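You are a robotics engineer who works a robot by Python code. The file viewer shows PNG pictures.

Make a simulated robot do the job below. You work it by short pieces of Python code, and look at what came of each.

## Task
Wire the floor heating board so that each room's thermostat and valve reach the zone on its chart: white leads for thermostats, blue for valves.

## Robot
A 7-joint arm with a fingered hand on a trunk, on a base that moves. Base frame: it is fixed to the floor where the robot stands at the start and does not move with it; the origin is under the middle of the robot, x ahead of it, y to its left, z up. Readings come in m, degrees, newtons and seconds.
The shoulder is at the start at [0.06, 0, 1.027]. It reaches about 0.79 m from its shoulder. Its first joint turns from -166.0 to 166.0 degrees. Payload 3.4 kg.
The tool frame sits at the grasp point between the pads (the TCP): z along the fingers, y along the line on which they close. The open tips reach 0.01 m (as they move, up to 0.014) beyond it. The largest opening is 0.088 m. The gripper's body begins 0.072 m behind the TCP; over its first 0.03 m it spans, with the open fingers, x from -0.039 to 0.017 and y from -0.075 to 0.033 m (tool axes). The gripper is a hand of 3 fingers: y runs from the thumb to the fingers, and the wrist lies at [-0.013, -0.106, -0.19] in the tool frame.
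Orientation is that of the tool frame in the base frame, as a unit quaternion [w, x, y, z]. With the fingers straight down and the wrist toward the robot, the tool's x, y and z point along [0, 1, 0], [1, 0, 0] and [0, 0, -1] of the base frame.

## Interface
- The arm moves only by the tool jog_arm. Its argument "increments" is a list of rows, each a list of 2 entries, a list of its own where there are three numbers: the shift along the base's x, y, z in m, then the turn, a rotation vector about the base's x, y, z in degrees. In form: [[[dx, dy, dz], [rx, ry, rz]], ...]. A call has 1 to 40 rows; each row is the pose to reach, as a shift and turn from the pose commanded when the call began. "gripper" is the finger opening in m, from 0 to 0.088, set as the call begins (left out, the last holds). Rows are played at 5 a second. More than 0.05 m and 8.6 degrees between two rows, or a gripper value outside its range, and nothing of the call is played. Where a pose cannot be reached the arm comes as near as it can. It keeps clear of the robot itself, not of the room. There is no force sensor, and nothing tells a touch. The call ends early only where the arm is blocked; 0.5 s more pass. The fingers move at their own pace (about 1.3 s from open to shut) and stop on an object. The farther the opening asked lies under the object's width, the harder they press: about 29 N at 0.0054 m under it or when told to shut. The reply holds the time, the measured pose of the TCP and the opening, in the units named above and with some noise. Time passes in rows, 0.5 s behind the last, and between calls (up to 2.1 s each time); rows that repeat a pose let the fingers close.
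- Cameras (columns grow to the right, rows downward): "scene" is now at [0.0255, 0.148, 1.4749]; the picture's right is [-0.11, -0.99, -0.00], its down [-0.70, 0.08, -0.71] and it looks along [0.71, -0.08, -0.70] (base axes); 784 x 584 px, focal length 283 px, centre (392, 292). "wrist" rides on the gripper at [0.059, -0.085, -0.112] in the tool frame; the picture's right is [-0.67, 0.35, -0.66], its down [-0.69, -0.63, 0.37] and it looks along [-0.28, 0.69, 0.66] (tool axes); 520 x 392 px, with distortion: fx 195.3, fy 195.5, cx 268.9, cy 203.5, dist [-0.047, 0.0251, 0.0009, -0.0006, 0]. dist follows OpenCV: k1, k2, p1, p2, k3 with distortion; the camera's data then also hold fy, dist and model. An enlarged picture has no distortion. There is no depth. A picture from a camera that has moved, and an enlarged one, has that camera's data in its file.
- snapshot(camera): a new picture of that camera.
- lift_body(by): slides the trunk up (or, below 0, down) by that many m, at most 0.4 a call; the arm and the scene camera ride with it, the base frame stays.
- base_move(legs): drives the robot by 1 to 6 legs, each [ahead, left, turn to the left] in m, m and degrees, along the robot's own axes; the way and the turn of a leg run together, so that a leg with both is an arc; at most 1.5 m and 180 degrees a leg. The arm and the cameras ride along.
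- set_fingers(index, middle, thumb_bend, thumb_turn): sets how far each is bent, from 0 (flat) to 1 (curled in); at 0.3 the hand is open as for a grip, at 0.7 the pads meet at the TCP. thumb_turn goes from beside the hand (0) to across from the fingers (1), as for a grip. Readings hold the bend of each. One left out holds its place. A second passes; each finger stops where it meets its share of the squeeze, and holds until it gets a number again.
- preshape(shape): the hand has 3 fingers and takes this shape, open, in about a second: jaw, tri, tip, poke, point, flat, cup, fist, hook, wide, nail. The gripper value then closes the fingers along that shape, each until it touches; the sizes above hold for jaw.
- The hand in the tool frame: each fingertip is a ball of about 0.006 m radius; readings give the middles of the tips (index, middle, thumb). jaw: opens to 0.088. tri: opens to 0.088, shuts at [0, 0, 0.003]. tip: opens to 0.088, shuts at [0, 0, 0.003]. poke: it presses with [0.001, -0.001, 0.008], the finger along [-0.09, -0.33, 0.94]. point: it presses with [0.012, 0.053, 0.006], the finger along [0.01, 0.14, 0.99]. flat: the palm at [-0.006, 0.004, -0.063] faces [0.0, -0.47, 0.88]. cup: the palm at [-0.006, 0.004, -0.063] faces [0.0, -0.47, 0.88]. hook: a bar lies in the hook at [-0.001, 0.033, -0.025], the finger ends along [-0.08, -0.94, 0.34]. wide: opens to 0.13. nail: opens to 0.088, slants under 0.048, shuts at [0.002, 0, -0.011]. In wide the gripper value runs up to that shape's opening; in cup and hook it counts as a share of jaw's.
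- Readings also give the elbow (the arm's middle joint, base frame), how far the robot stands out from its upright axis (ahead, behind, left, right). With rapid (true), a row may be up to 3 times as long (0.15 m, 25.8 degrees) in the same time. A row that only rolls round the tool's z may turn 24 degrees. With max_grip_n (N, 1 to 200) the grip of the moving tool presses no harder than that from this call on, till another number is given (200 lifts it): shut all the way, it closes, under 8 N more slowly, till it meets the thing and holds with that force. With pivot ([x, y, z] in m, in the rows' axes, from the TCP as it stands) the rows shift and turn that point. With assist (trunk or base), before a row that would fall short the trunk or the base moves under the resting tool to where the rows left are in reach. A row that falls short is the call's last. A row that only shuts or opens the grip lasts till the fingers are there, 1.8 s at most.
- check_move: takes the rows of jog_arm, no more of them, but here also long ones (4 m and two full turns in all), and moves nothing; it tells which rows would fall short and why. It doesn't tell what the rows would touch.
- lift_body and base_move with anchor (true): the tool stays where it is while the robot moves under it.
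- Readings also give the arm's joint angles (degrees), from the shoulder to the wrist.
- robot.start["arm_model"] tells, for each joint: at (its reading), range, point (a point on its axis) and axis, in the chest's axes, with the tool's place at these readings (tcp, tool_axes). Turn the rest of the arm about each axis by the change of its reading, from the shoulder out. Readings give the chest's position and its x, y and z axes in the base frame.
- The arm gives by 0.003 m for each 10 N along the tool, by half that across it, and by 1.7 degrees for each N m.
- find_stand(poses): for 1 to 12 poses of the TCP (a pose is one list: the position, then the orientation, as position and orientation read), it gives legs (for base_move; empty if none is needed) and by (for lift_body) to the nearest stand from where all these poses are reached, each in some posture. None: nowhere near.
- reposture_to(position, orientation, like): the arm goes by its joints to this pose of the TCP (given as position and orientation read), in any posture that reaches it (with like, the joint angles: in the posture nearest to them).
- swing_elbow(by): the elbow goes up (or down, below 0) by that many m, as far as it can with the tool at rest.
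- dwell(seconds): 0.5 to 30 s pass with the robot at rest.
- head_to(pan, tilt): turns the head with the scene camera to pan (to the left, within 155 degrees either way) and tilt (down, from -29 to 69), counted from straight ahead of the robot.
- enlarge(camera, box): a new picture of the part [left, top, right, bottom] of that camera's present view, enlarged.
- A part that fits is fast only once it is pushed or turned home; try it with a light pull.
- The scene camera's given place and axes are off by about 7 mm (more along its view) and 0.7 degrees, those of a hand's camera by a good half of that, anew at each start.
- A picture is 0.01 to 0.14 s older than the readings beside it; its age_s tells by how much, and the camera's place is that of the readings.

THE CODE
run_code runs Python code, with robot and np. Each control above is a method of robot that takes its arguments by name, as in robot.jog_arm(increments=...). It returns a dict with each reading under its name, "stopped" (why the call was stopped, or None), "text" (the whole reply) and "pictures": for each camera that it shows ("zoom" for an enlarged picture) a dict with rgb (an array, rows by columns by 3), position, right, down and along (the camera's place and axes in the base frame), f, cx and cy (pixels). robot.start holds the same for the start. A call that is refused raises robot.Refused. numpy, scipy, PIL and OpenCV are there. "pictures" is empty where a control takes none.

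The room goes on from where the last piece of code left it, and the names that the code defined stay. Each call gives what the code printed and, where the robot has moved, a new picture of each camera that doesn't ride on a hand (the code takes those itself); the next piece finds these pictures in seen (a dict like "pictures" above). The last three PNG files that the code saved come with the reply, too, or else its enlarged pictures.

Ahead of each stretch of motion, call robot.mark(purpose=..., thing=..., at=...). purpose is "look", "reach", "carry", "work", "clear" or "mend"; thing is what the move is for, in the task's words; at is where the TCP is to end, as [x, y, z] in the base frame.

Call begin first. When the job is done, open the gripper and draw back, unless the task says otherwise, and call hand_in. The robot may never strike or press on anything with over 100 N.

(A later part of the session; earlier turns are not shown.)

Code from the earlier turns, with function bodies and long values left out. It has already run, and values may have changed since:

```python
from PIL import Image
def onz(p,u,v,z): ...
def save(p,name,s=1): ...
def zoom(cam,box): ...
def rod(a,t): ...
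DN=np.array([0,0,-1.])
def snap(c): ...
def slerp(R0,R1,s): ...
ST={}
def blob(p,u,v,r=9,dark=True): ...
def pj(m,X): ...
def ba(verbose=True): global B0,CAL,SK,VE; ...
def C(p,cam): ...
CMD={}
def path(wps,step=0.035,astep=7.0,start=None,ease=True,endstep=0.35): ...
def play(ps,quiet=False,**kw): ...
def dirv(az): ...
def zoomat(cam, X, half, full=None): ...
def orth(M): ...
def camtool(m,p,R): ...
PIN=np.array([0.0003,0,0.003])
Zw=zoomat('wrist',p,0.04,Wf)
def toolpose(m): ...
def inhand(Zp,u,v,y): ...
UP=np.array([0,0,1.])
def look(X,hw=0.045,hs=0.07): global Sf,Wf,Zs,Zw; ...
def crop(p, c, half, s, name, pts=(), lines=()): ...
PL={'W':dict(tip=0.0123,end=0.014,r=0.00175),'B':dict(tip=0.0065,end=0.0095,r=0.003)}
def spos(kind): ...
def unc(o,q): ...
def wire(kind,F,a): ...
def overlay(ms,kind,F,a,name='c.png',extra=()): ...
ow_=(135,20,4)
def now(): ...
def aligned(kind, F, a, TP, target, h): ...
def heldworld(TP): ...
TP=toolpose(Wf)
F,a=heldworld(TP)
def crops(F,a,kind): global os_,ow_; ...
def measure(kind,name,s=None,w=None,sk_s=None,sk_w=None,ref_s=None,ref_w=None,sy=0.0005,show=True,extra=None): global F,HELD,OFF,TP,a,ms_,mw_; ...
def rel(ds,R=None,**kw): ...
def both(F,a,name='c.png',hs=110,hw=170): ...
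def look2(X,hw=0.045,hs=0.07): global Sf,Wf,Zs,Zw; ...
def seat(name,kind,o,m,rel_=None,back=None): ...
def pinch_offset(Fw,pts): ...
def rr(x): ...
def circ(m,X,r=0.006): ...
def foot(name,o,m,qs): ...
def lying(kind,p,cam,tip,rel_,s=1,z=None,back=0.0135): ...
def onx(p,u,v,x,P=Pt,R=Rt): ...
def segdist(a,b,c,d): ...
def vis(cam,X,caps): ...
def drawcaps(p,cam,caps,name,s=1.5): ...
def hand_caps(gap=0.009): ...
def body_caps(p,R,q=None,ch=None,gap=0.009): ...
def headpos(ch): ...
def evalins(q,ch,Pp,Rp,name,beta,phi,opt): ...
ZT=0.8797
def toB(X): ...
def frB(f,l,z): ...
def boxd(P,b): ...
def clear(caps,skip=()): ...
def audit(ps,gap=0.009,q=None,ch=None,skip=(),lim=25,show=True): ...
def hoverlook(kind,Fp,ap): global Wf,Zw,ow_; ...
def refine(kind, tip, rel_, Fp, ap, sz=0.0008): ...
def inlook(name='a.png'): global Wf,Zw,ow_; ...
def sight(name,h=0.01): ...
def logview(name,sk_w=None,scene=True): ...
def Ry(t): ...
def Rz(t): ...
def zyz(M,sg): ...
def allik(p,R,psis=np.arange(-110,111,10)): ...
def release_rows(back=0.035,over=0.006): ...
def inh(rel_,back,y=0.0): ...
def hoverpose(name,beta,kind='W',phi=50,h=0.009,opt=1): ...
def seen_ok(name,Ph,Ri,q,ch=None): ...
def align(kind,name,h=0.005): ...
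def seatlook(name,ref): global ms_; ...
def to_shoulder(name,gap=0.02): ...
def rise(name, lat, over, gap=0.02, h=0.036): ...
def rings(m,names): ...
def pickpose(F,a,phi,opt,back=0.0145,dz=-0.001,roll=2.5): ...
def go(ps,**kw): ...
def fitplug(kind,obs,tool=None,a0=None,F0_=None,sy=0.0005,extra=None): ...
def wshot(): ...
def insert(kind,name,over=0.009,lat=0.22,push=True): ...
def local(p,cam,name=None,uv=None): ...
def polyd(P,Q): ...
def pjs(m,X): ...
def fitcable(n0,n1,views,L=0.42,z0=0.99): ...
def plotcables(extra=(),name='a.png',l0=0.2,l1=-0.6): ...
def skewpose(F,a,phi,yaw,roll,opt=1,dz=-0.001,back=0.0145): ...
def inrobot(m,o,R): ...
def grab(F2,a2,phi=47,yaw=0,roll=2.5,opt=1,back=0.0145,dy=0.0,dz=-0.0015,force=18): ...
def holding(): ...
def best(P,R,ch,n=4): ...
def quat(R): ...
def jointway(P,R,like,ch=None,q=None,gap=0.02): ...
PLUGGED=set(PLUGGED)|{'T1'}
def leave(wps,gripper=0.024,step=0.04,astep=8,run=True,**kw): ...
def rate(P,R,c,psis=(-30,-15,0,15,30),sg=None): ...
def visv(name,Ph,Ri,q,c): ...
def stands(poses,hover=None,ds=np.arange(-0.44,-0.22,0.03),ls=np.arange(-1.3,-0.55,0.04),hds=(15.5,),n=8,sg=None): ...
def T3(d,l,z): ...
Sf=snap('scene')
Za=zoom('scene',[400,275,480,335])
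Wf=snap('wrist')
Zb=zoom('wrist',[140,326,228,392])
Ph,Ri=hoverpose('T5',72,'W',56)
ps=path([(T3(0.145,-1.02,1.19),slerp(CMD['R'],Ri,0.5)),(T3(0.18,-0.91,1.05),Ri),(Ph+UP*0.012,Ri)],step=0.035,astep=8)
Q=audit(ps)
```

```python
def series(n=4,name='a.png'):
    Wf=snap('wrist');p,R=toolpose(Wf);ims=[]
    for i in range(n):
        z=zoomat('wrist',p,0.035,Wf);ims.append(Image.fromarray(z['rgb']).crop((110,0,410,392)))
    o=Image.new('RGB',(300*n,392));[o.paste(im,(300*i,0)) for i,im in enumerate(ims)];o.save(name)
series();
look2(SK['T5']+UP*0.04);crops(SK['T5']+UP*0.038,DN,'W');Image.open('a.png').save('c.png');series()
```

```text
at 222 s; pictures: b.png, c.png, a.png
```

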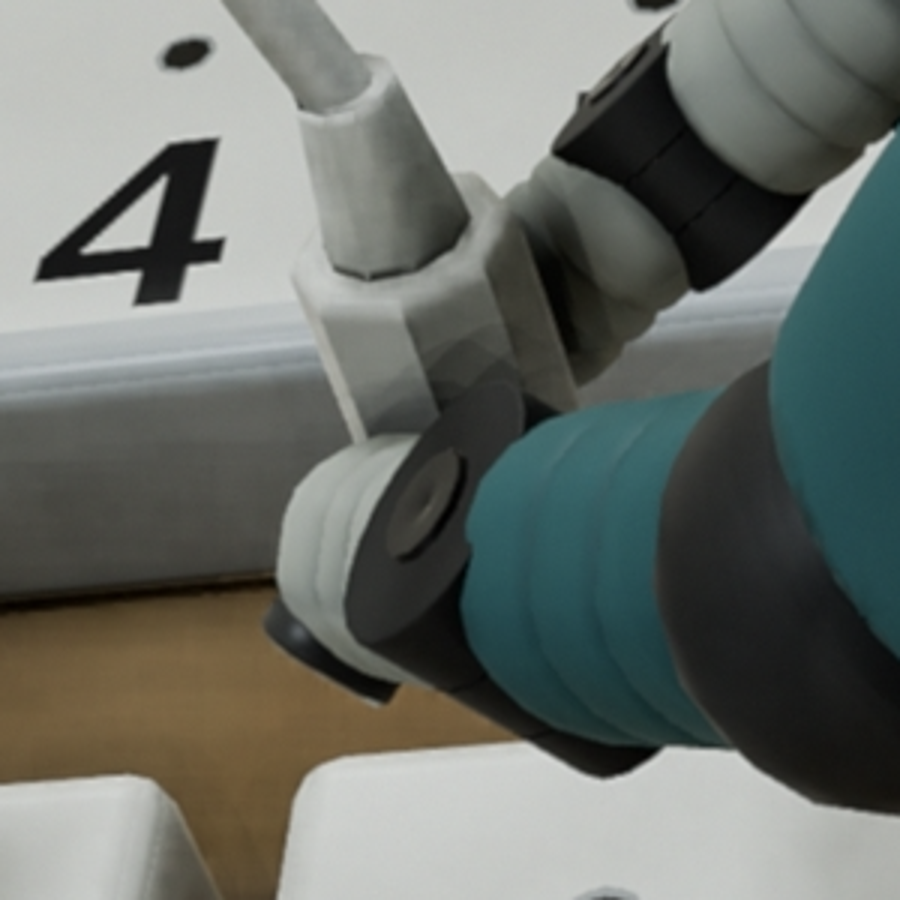

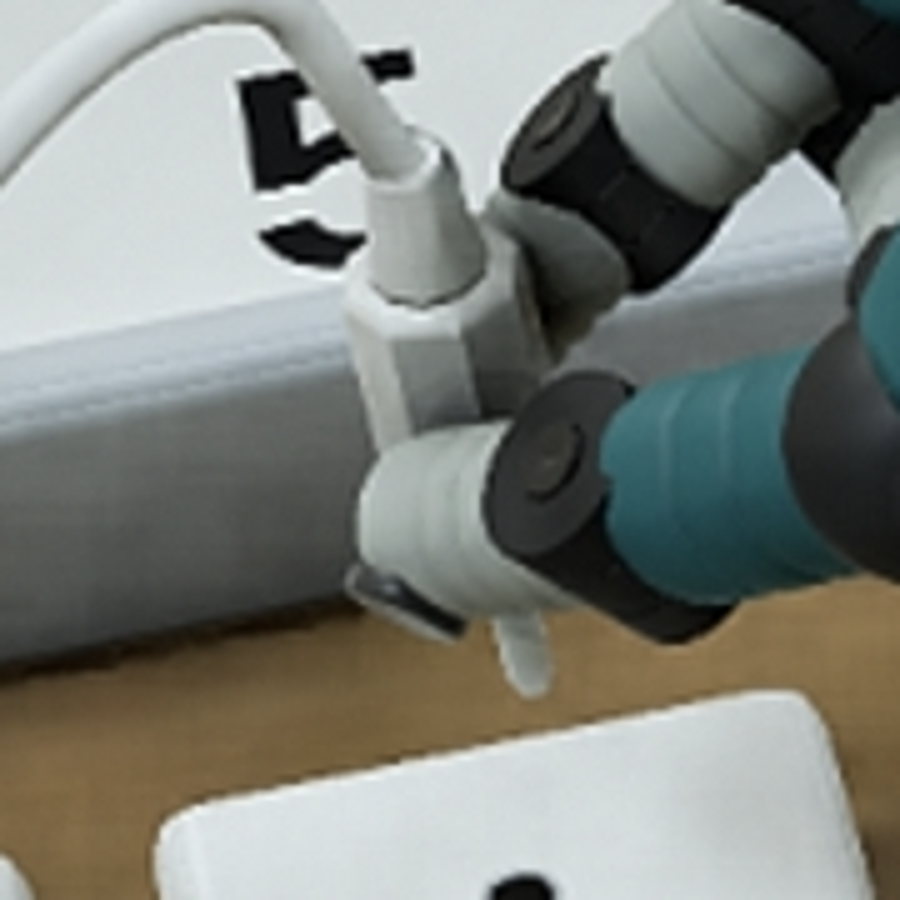

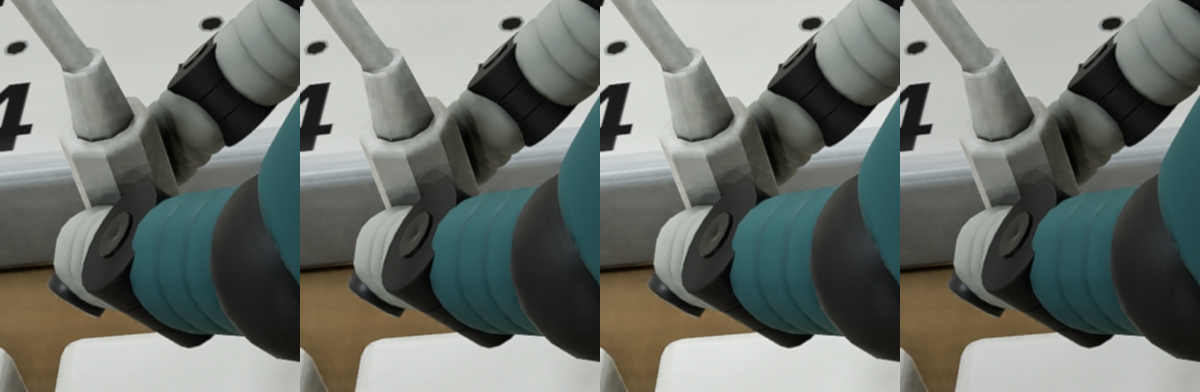

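```python
measure('W','T5',s=dict(tip=(530,672),rel=(403,158),back=(429,272)),w=dict(rel=(343,84),back=(396,228)),sk_w=(605,924),sk_s=(522,898),sy=0.0012)
Pa,Ra=aligned('W',F,a,TP,SK['T5'],0.004)
VC=[frB(toB(SK['V%d'%i])[0][0]-0.012,toB(SK['V%d'%i])[0][1],0.937) for i in range(1,6)]
def vclear(P,R,gap=0.009):
    out=[]
    for a_,b_,r,n in body_caps(P,R,gap=gap):
        for t in np.linspace(0,1,7):
            X=a_+(b_-a_)*t
            for V in VC: out.append((round(float(np.hypot(max(np.hypot(*(X-V)[:2])-0.023,0),max(X[2]-V[2],0))-r)*1000,1),n))
    return min(out)
print(vclear(Pa-UP*0.022,Ra),clear(body_caps(Pa-UP*0.022,Ra)))
print([np.round(pj(C(Sf,'scene'),V),1) for V in VC])
```

```text
scene socket shift mm [-0.3363 -0.2582]
wrist socket shift mm [-0.6439 -0.1622]
res [-0.1  0.1  0.1  0.7  0.3 -0.3 -0.4 -0.7  0.2  0.4  0.8  0.1 -0.3] sd mm [0.45 0.26 0.47]
axis in tool [-0.8664 -0.0492  0.4969] phi 60.2 pinch behind face 0.0125 outward 0.0004
pin end - socket mm [ 0.3565 -3.4096 22.5862] axis [-0.0375 -0.0771 -0.9963]
(-2.9, 'palm') {'board': (27.3, 'mid'), 'ctl': (25.4, 'mid'), 'sign': (113.0, 'finger'), 'therm': (2.1, 'tip'), 'valves': (-3.0, 'palm'), 'table': (44.6, 'mid'), 'shirt': (371.0, 'tip'), 'iron': (407.0, 'finger'), 'plugT3': (103.6, 'tip'), 'plugT1': (221.4, 'tip'), 'plugT4': (45.0, 'tip'), 'plugZT3': (114.7, 'tip'), 'plugZT1': (192.5, 'tip'), 'plugZT2': (151.8, 'tip')}
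[array([373.5, 271.7]), array([393.5, 267.6]), array([413. , 263.5]), array([432. , 259.5]), array([450.5, 255.7])]
at 222 s; pictures: c.png
```

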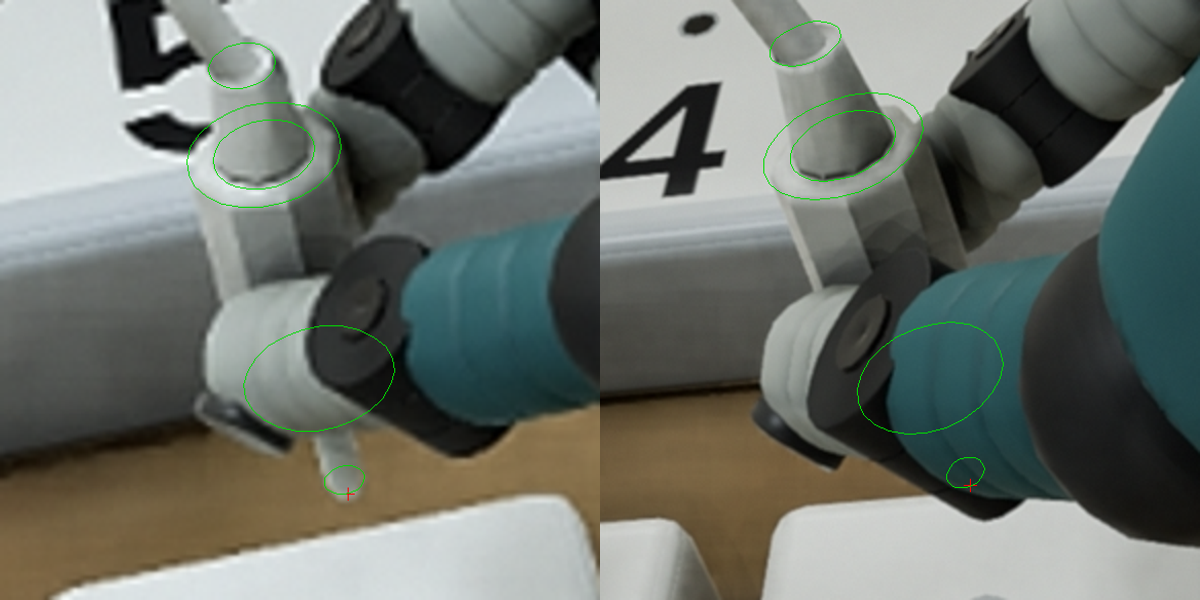

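```python
align('W','T5',0.004)
```

```text
t 222.8 rows 4 stop None pos [ 0.6675 -0.2456  0.956 ] err mm [ 2.3 -2.9 -0. ] deg 0.1 gap 0.0057 q [-8.4, 40.5, 1.6, 108.1, -45.2, -42.6, 91.1]
at 223 s; pictures: scene, a.png, b.png
```

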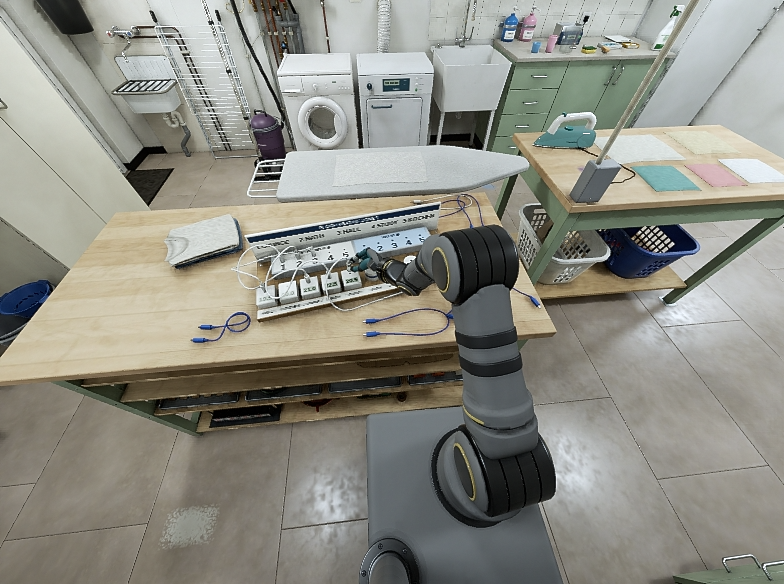

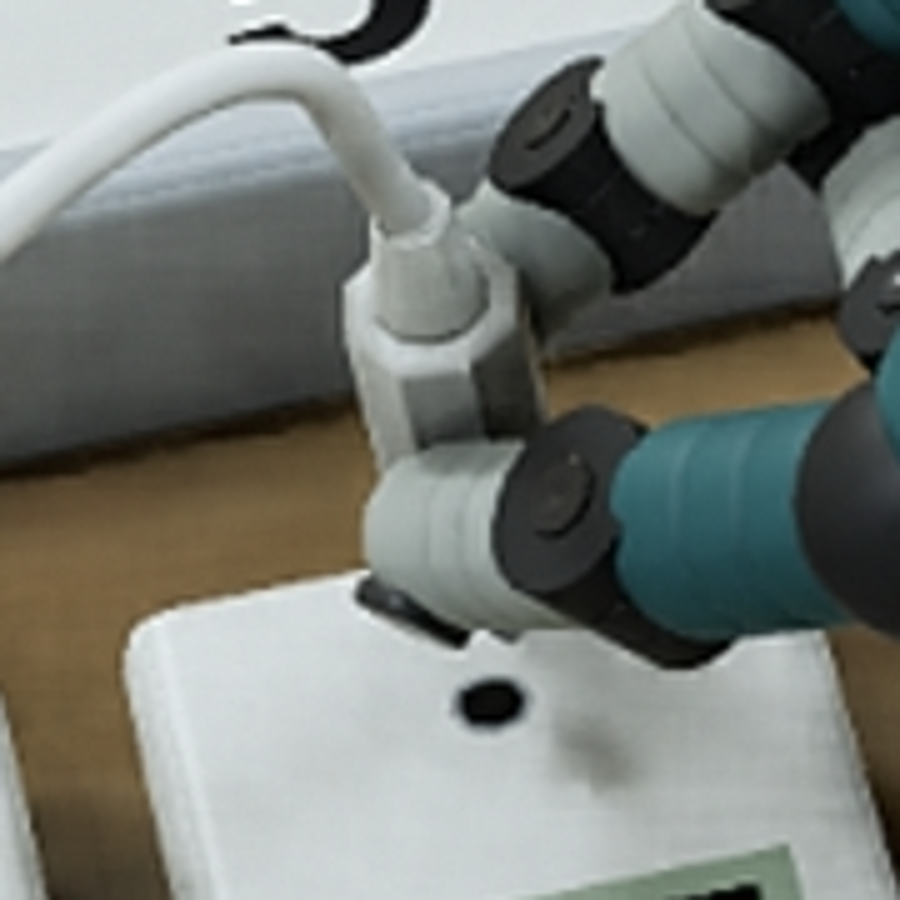

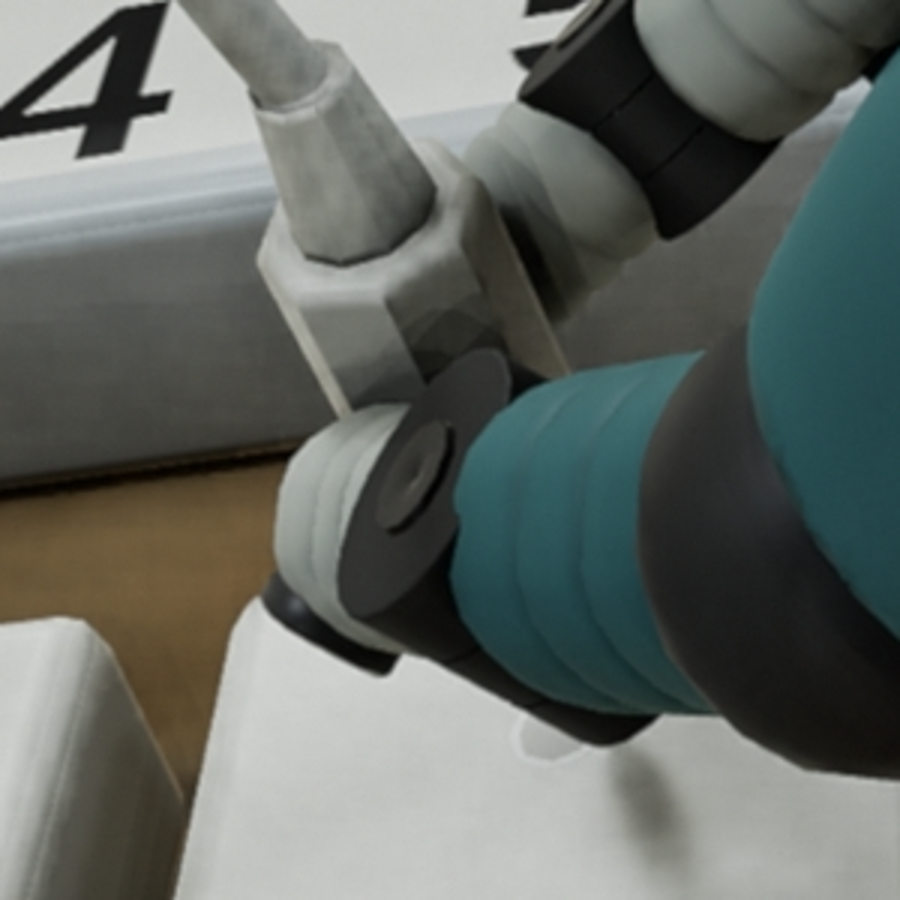

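```python
r=rel([(0,0,0)],gripper=0.0,max_grip_n=15);print(r['fingertips'])
series(name='c.png');look2(SK['T5']+UP*0.02);crops(SK['T5']+UP*0.018,DN,'W')
```

```text
t 223.8 rows 1 stop None pos [ 0.6677 -0.2456  0.9561] err mm [ 2.5 -2.9  0.1] deg 0.2 gap 0.0057 q [-8.4, 40.6, 1.6, 108.1, -45.2, -42.7, 91.1]
[[0.0009, 0.0093, 0.0027], [-0.0072, -0.0006, -0.0499], [-0.0026, -0.0103, 0.0034]]
at 224 s; pictures: scene, c.png, a.png, b.png
```

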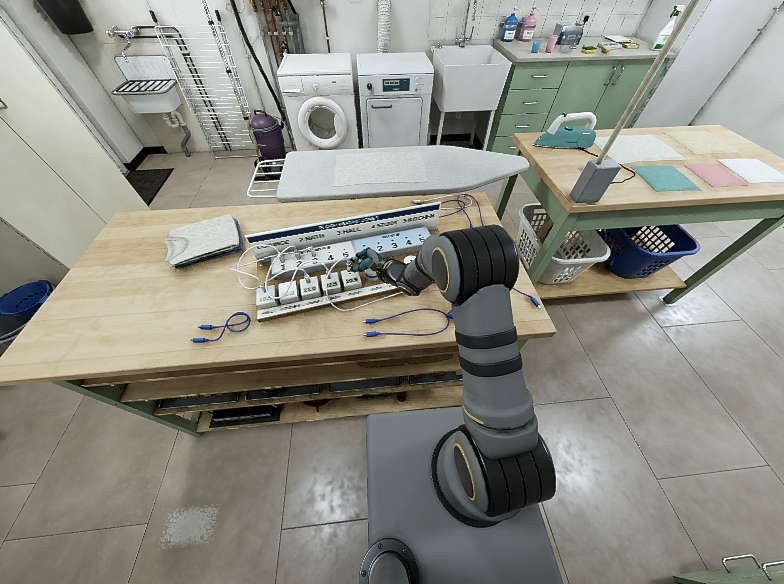

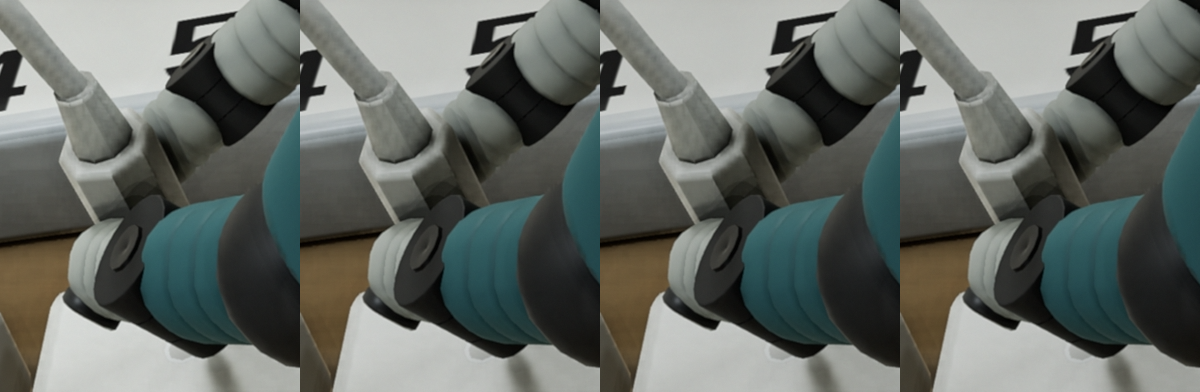

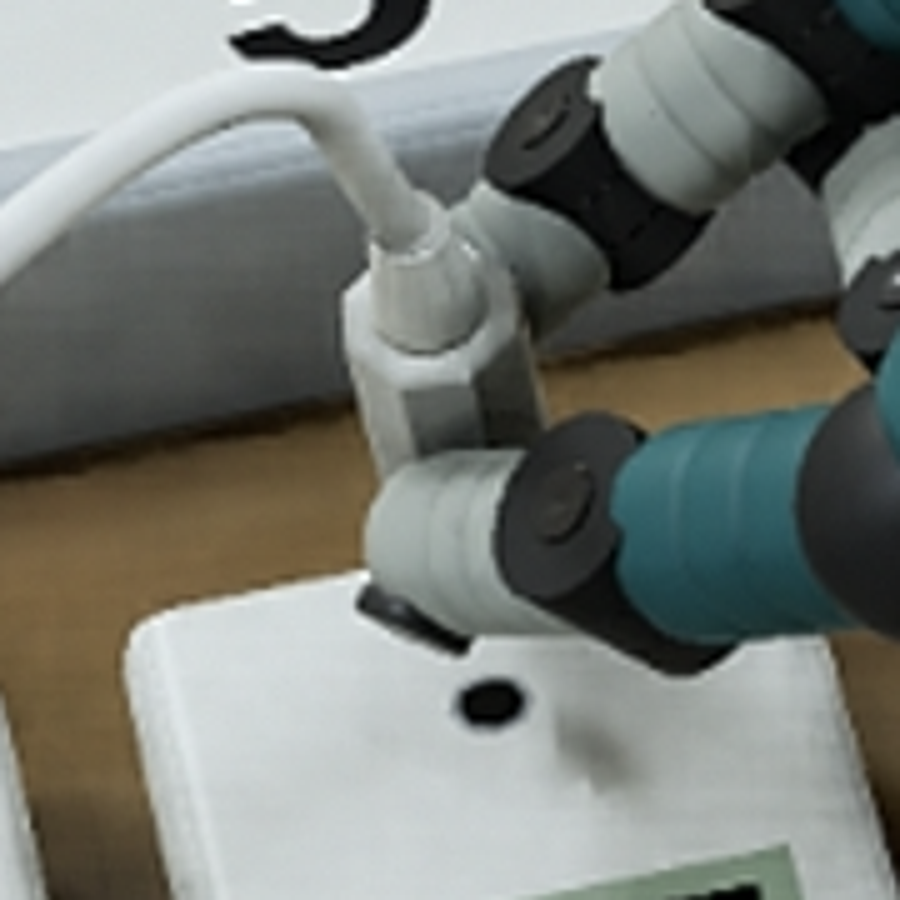

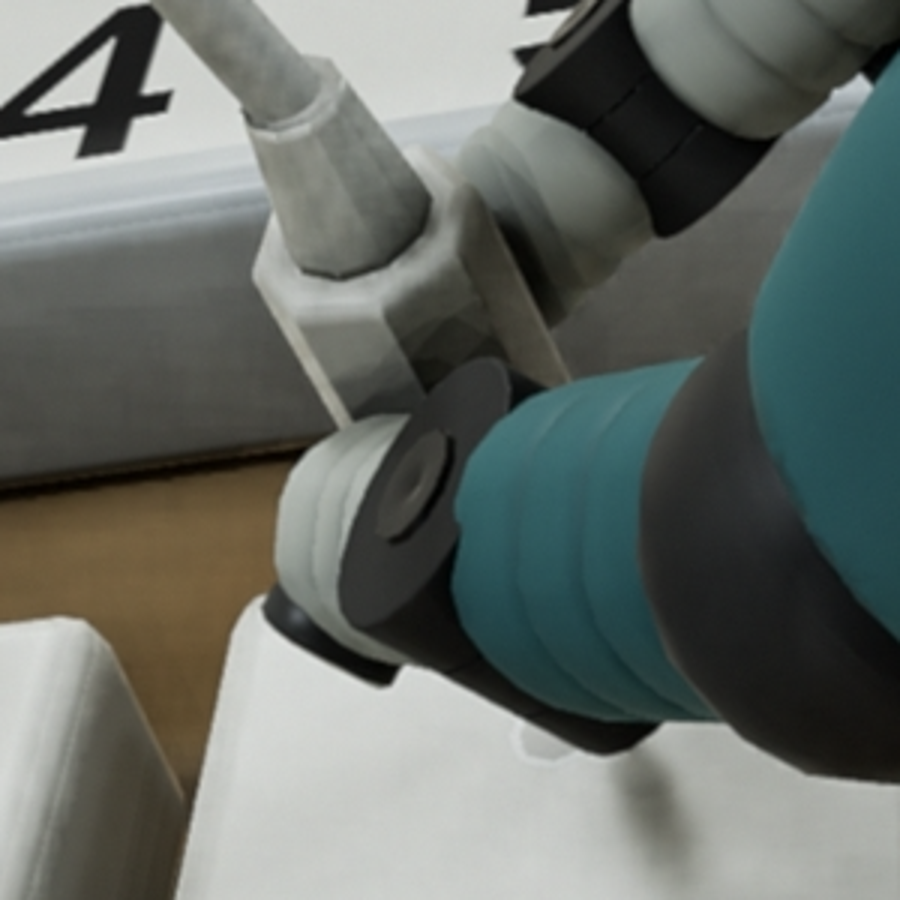

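```python
measure('W','T5',s=dict(rel=(409,229),back=(430,313)),w=dict(rel=(290,99),back=(360,222)),sk_w=(553,727),sk_s=(492,703),sy=0.0012)
```

```text
scene socket shift mm [-0.3097 -0.3322]
wrist socket shift mm [-0.962  -1.9929]
res [ 0.1 -0.2  0.2 -0.4 -0.1 -0.2 -0.2  0.7  0.6  0.3  0.7] sd mm [0.83 0.9  0.46]
axis in tool [-0.8657  0.1098  0.4885] phi 60.8 pinch behind face 0.0132 outward 0.0011
pin end - socket mm [ 5.0681 -0.4321  3.0318] axis [ 0.1571  0.0121 -0.9875]
at 224 s; pictures: c.png
```

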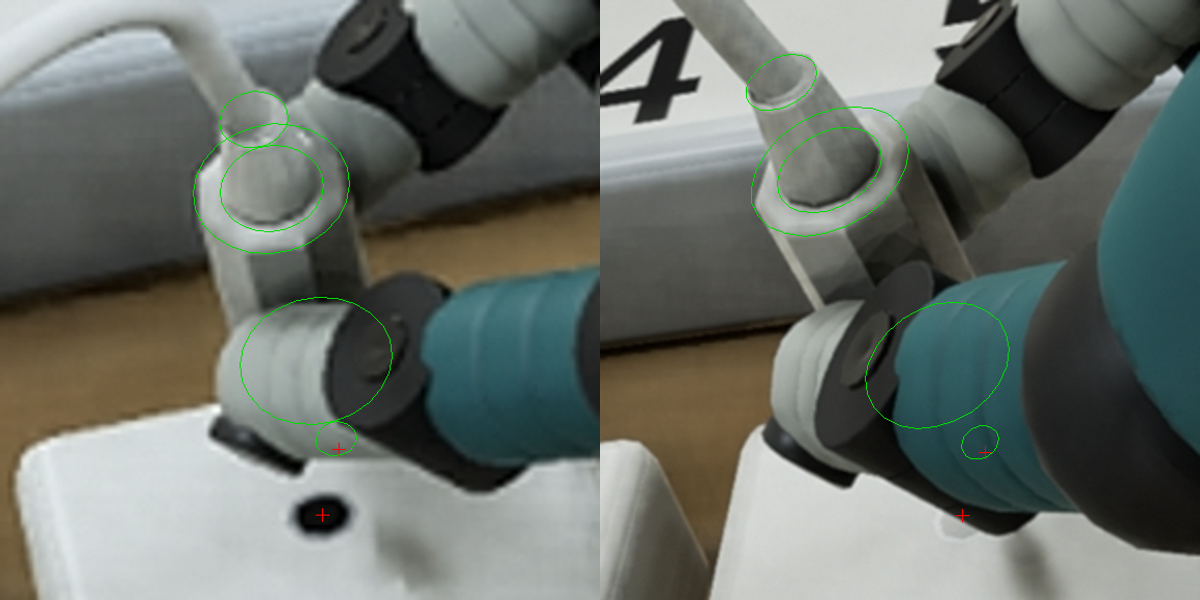

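```python
align('W','T5',0.004);print(ST['fingertips'])
```

```text
t 225.4 rows 4 stop None pos [ 0.667  -0.2436  0.959 ] err mm [ 2.2 -1.7  1.6] deg 0.4 gap 0.0043 q [-5.6, 39.8, 4.2, 105.3, -57.3, -36.1, 107.2]
[[-0.0005, 0.0108, 0.003], [-0.0072, -0.0006, -0.0499], [-0.0021, -0.0111, 0.0031]]
at 225 s; pictures: scene, a.png, b.png
```

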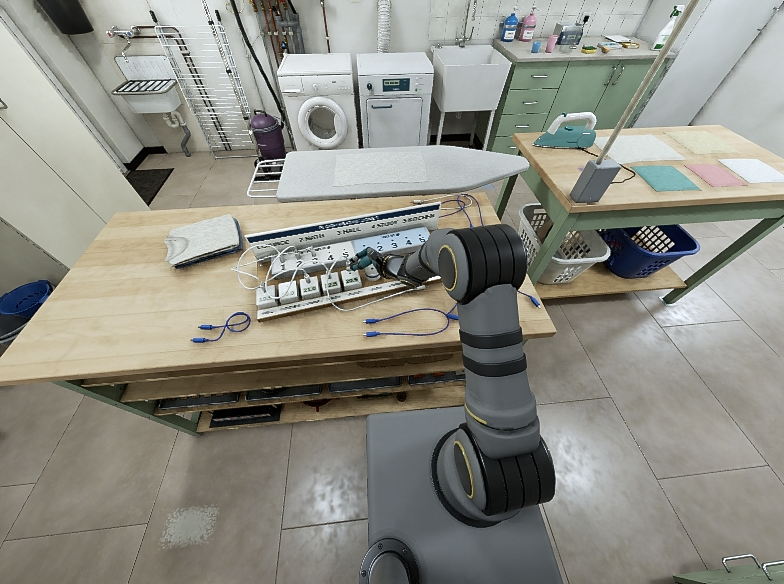

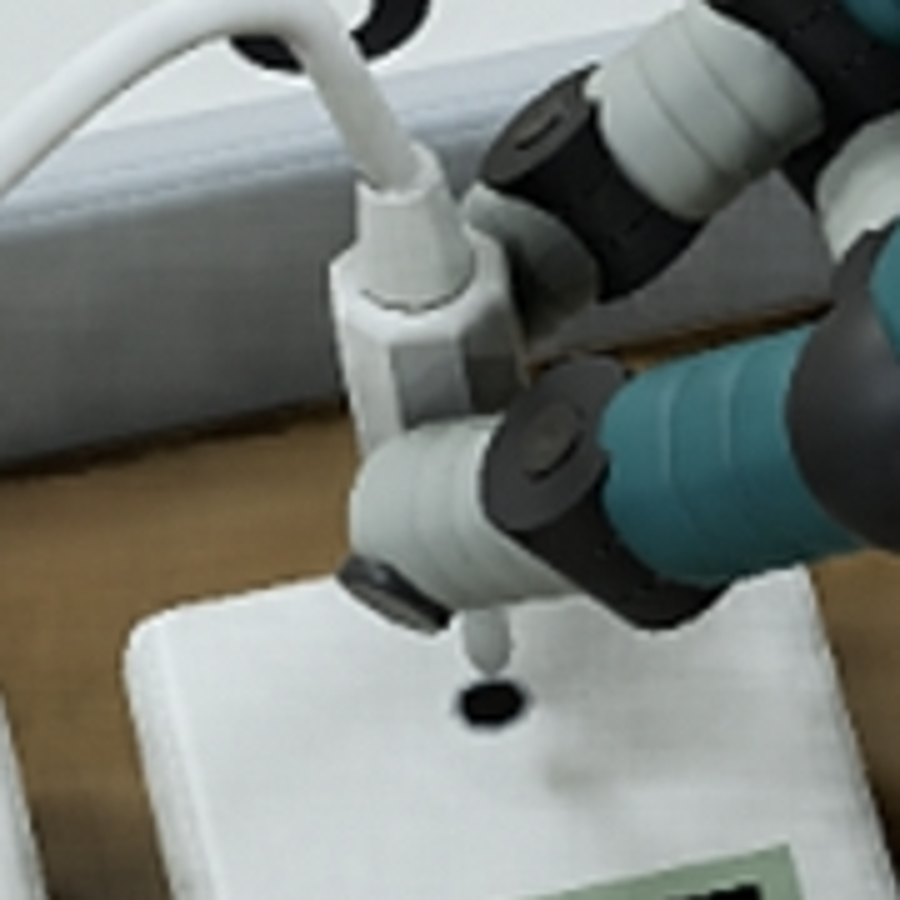

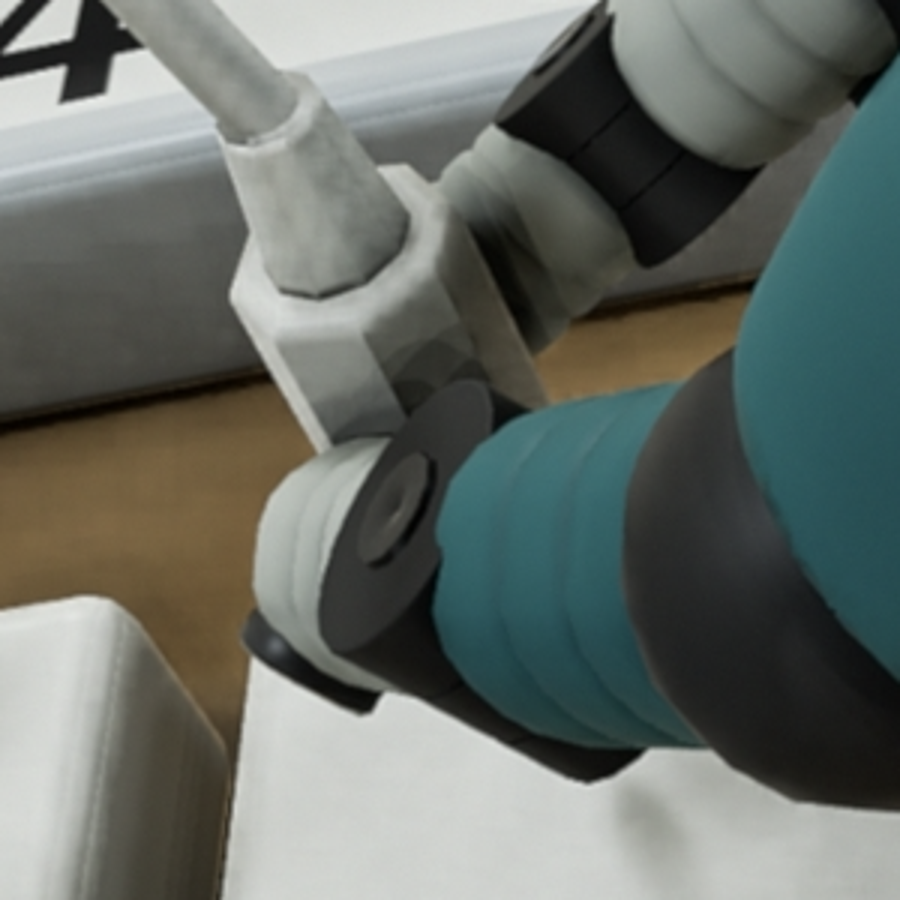

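```python
def wshift(name):
    # offset of the wrist camera's reading, from a free socket in a separate enlarged picture
    Z=zoomat('wrist',SK[name],0.03,Wf);m=C(Z,'wrist');u,v=pj(m,SK[name]);dep=(SK[name]-m['position'])@m['along'];rad=0.003*m['f']/dep
    b=blob(Z,u,v,int(3*rad));print(name,(u,v),b,None if b is None else (b-[u,v])*dep/m['f']*1000,m['position']-C(Zw,'wrist')['position']);return Z,b
Z,b=wshift('ZT4');Z5,b5=wshift('ZT5');save(Zw,'c.png',2)
```

```text
ZT4 (np.float64(260.6492415117107), np.float64(193.38008871167665)) [257.486  193.7521] [-0.5122  0.0602] [0. 0. 0.]
ZT5 (np.float64(260.90247868138204), np.float64(199.94374896821247)) [257.5616 200.7094] [-0.5187  0.1189] [0. 0. 0.]
at 225 s; pictures: c.png
```

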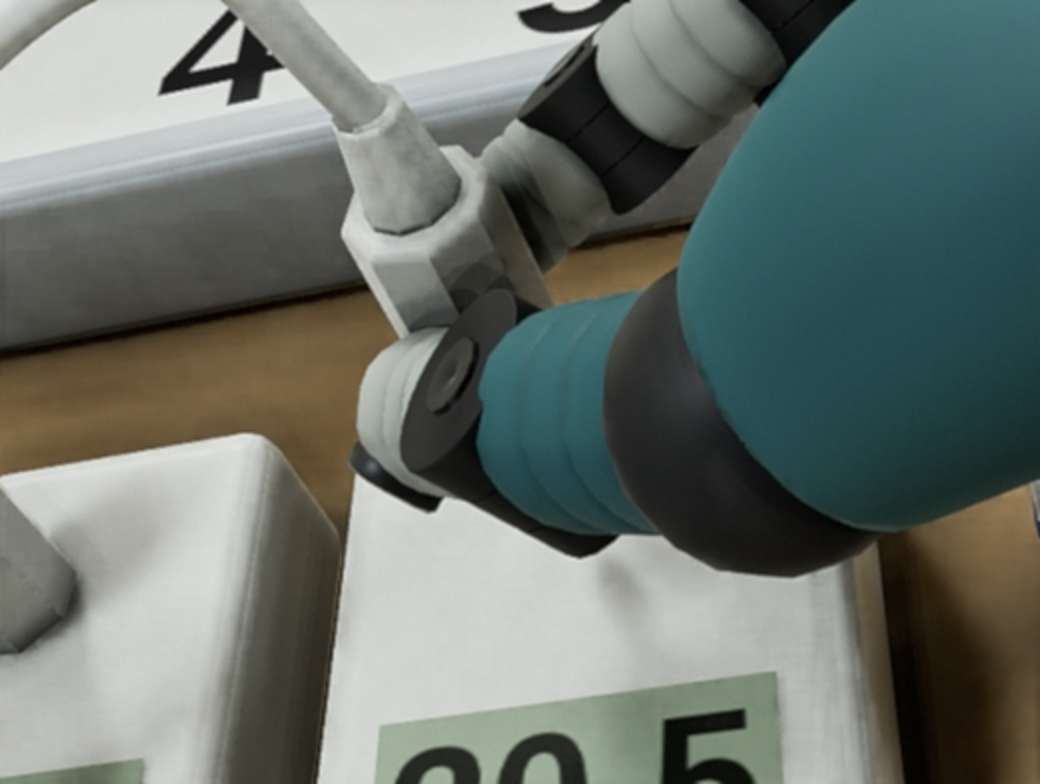

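```python
def skw(name,ref):
    Z=zoomat('wrist',SK[ref],0.03,Wf);m=C(Z,'wrist');u,v=pj(m,SK[ref]);dep=(SK[ref]-m['position'])@m['along']
    b=blob(Z,u,v,int(0.009*m['f']/dep));sh=(b-[u,v])*dep/m['f']
    m=C(Zw,'wrist');dep=(SK[name]-m['position'])@m['along']
    return tuple((pj(m,SK[name])+sh*m['f']/dep-np.array(ow_[:2]))*ow_[2])
measure('W','T5',s=dict(tip=(489,650),rel=(399,173),back=(418,272)),w=dict(rel=(267,113),back=(337,242)),sk_w=skw('T5','ZT5'),sk_s=(492,703),sy=0.0012)
```

```text
scene socket shift mm [-0.3097 -0.3322]
wrist socket shift mm [-0.5176  0.1218]
res [-0.  -0.1  0.  -0.8  0.1  0.2 -0.2 -0.1  0.2  0.6  0.4  0.3  0.6] sd mm [0.4  0.25 0.44]
axis in tool [-0.8756  0.0842  0.4756] phi 61.6 pinch behind face 0.0128 outward 0.0013
pin end - socket mm [ 0.1048 -0.4316  4.0105] axis [-0.0181 -0.0201 -0.9996]
at 225 s; pictures: c.png
```

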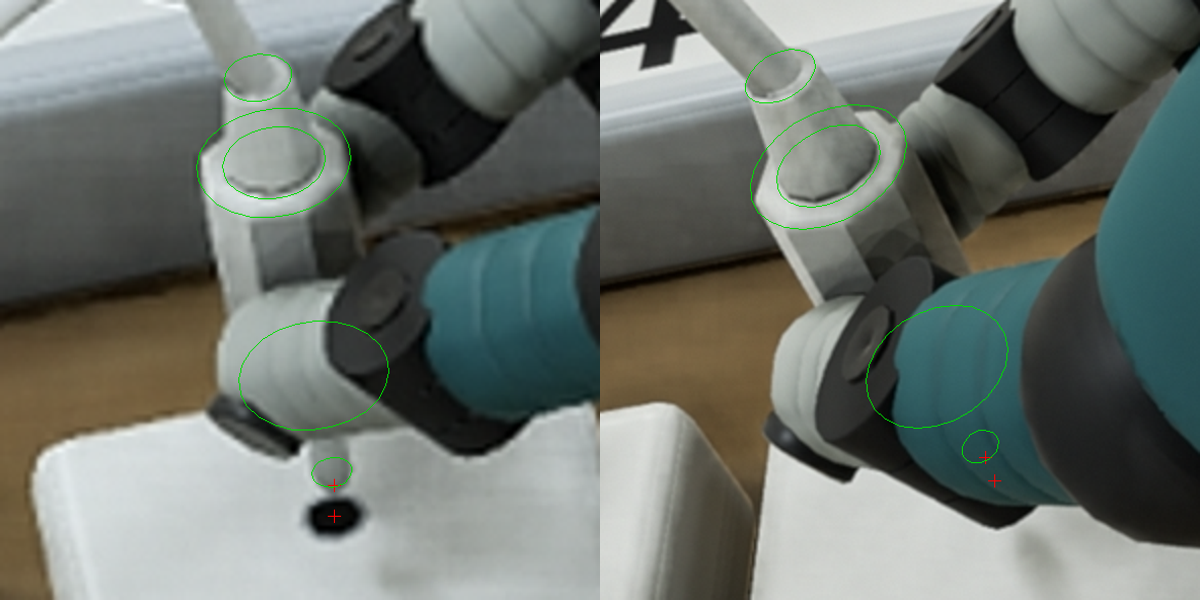

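```python
robot.mark(purpose='work',thing='white plug into the STUDY thermostat',at=(CMD['p']-UP*0.018).tolist())
def pivot_push(kind,name,deg,over=0.009,lat=0.22):
    L=PL[kind]['end'];dep=0.006 if kind=='W' else 0.005;p0,R0=CMD['p'].copy(),CMD['R'].copy();G=p0+R0@PIN
    zh=R0[:,2]*[1,1,0];zh/=np.linalg.norm(zh);ax=np.cross(UP,zh);go1=L-0.003-dep;ps=[]
    for k,g in((0.1,0.7),(0.45,1),(0.8,1),(1,1)):
        R=rod(ax,np.radians(deg*k))@R0;ps.append((G-UP*go1*g-R@PIN,R))
    play(ps);print('z now',CMD['R'][:,2])
    ds=[-UP*0.001,-UP*0.003]+[-UP*(0.003+over*k)+zh*lat*over*k for k in (0.4,0.75,1.0,1.0)]
    pb=np.array(ST['position']);r=rel(ds,gripper=0.0,max_grip_n=200);print('pushed: moved',(np.array(r['position'])-pb)*1000,'asked',ds[-1]*1000,r['fingertips'])
ok=insert('W','T5',push=False);print(ok)
if ok: pivot_push('W','T5',12)
seatlook('T5','ZT5')
```

```text
t 226.9 rows 5 stop None pos [ 0.6666 -0.2446  0.9478] err mm [ 1.9 -3.1  0.4] deg 0.4 gap 0.0052 q [-5.7, 41.4, 4.1, 104.9, -56.0, -36.9, 105.4]
entered: moved [ -0.4  -1.  -11.2] asked [ -0.1048   0.4316 -10.0105]
True
t 228.4 rows 4 stop None pos [ 0.6667 -0.2443  0.9432] err mm [ 2.1 -3.1  0.2] deg 0.2 gap 0.0065 q [-9.4, 37.7, 3.5, 104.3, -60.2, -24.1, 106.3]
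z now [-0.1514  0.7376 -0.658 ]
t 229.8 rows 6 stop None pos [ 0.6666 -0.2422  0.9361] err mm [ 2.4 -2.9  5.1] deg 0.4 gap 0.0047 q [-10.1, 39.1, 2.9, 103.9, -57.5, -24.9, 103.6]
pushed: moved [-0.1  2.1 -7.1] asked [ -0.3982   1.9395 -12.    ] [[0.0014, 0.0092, 0.0026], [-0.0072, -0.0006, -0.0499], [-0.0016, -0.0089, 0.0024]]
scene socket shift mm [-0.3757 -0.1183]
at 230 s; pictures: scene, b.png, a.png
```

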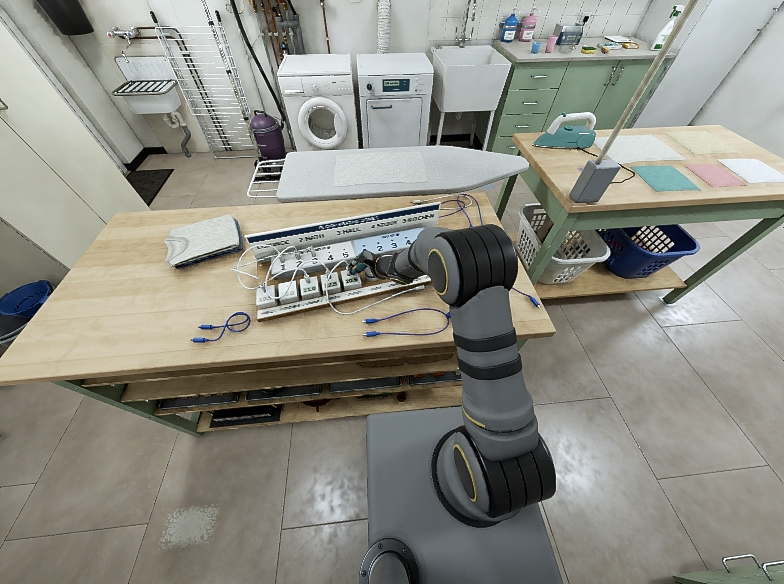

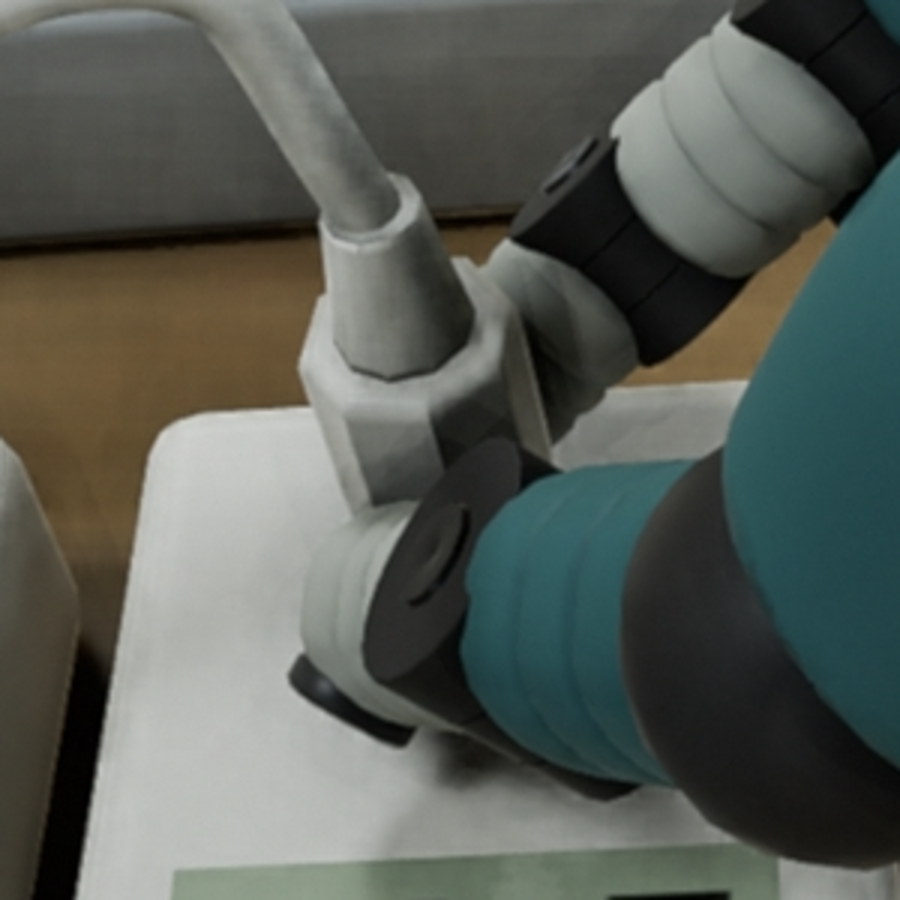

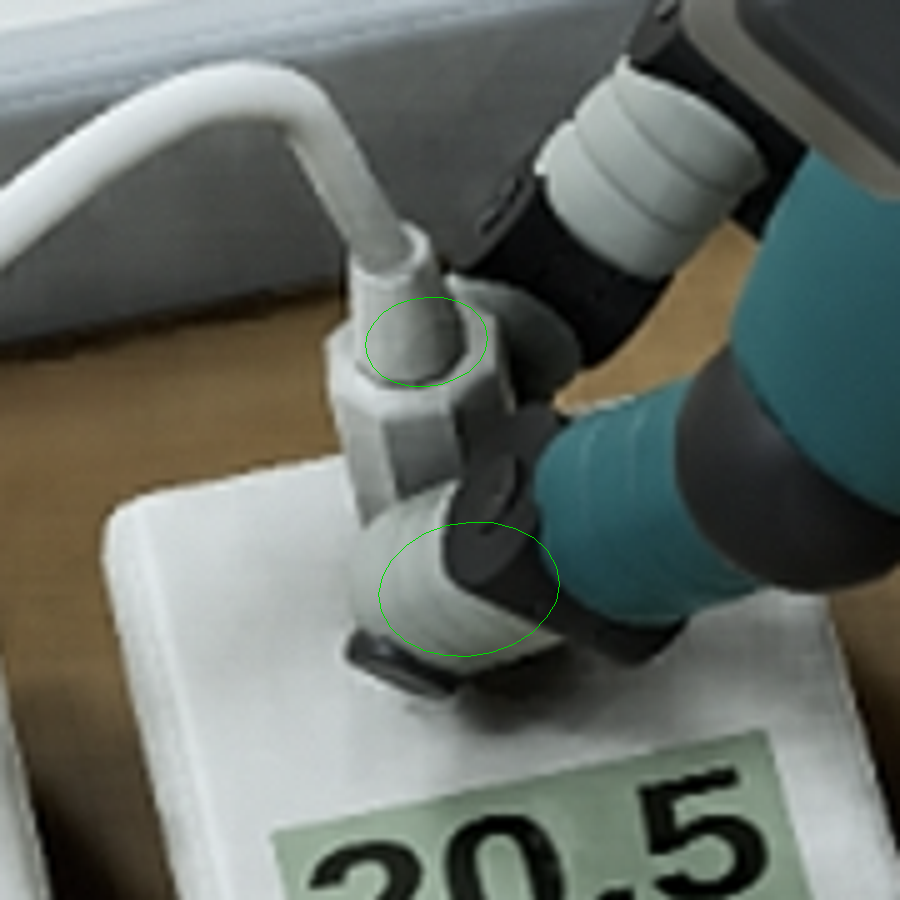

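```python
PLUGGED.add('T5')
Z1=zoom('scene',[370,255,480,337]);save(Z1,'a.png',1.5)
```

```text
at 230 s; pictures: a.png
```

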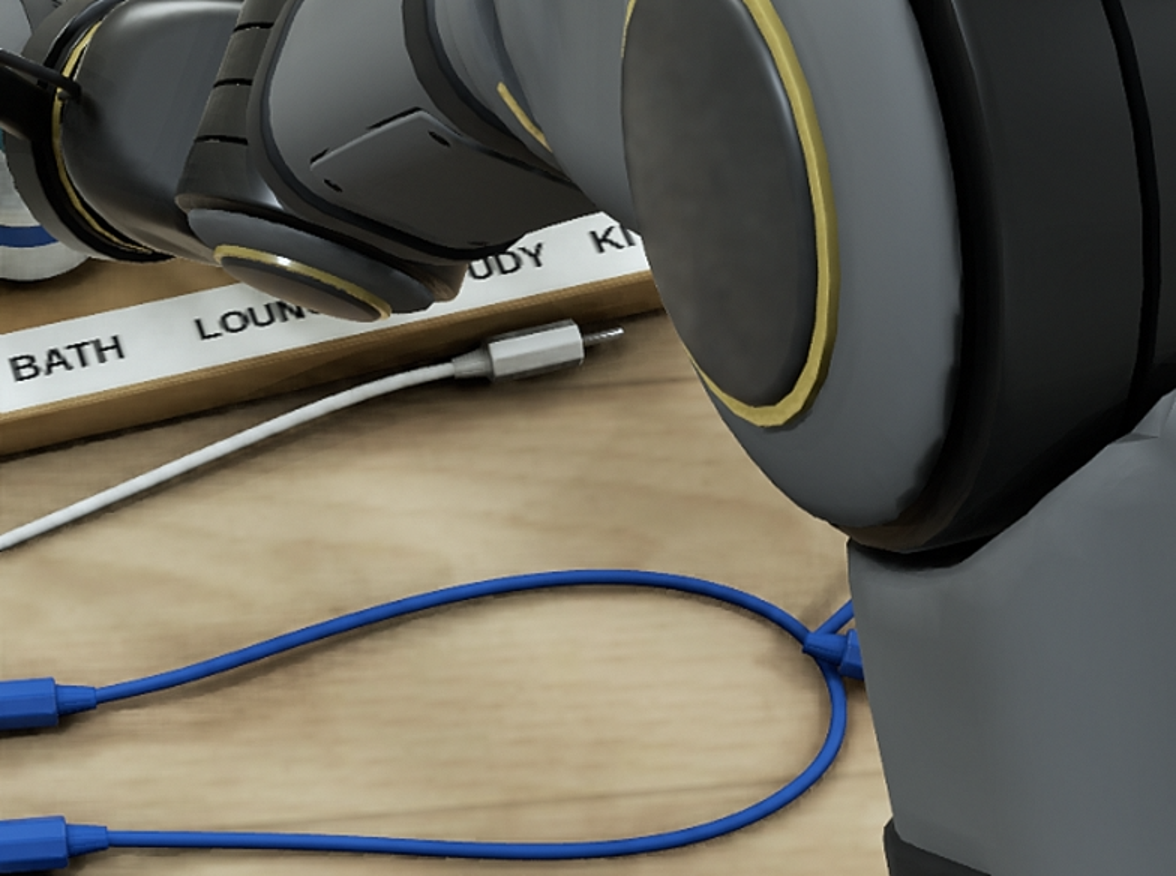

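```python
Fp,ap,az=lying('W',Z1,'scene',(618,333),(455,368),1.5)
m=C(Z1,'scene');print('plug in board frame',toB(Fp),toB(Fp-0.026*ap))
for uv,z in(((330,385),ZT),((20,452),ZT),((650,312),ZT),((20,411),0.897),((650,271),0.897)): print(toB(onz(m,uv[0]/1.5,uv[1]/1.5,z)))
Pp,Rp=pickpose(Fp,ap,47,1)
for g in(0.024,0.016,0.009): print(g,clear(body_caps(Pp,Rp,gap=g)))
```

```text
len 0.0475 (model 0.0483) az -64.5 face [ 0.6851 -0.4582  0.886 ] table [ 0.1807 -1.0811]
plug in board frame [[-0.1739 -0.386   0.886 ]] [[-0.1735 -0.36    0.886 ]]
[[-0.1651 -0.3171  0.8797]]
[[-0.1643 -0.2292  0.8797]]
[[-0.1647 -0.4117  0.8797]]
[[-0.1637 -0.2303  0.897 ]]
[[-0.1636 -0.41    0.897 ]]
0.024 {'board': (-17.3, 'tip'), 'ctl': (89.1, 'finger'), 'sign': (178.1, 'finger'), 'therm': (97.4, 'palm'), 'valves': (-1.9, 'finger'), 'table': (-1.3, 'tip'), 'shirt': (513.0, 'palm'), 'iron': (446.1, 'finger'), 'plugT5': (128.4, 'palm'), 'plugT3': (219.7, 'cam'), 'plugT1': (313.8, 'cam'), 'plugT4': (176.2, 'wrist'), 'plugZT3': (254.9, 'palm'), 'plugZT1': (329.7, 'wrist'), 'plugZT2': (293.9, 'palm')}
0.016 {'board': (-15.3, 'tip'), 'ctl': (91.1, 'finger'), 'sign': (180.1, 'finger'), 'therm': (97.4, 'palm'), 'valves': (0.1, 'finger'), 'table': (-1.1, 'tip'), 'shirt': (513.0, 'palm'), 'iron': (448.1, 'finger'), 'plugT5': (128.4, 'palm'), 'plugT3': (219.7, 'cam'), 'plugT1': (313.8, 'cam'), 'plugT4': (176.2, 'wrist'), 'plugZT3': (254.9, 'palm'), 'plugZT1': (329.7, 'wrist'), 'plugZT2': (293.9, 'palm')}
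0.009 {'board': (-13.8, 'tip'), 'ctl': (92.8, 'finger'), 'sign': (181.8, 'finger'), 'therm': (97.4, 'palm'), 'valves': (1.8, 'finger'), 'table': (-0.9, 'tip'), 'shirt': (513.0, 'palm'), 'iron': (448.1, 'mid'), 'plugT5': (128.4, 'palm'), 'plugT3': (219.7, 'cam'), 'plugT1': (313.8, 'cam'), 'plugT4': (176.2, 'wrist'), 'plugZT3': (254.9, 'palm'), 'plugZT1': (329.7, 'wrist'), 'plugZT2': (293.9, 'palm')}
at 230 s; pictures: none, as the robot has not moved
```

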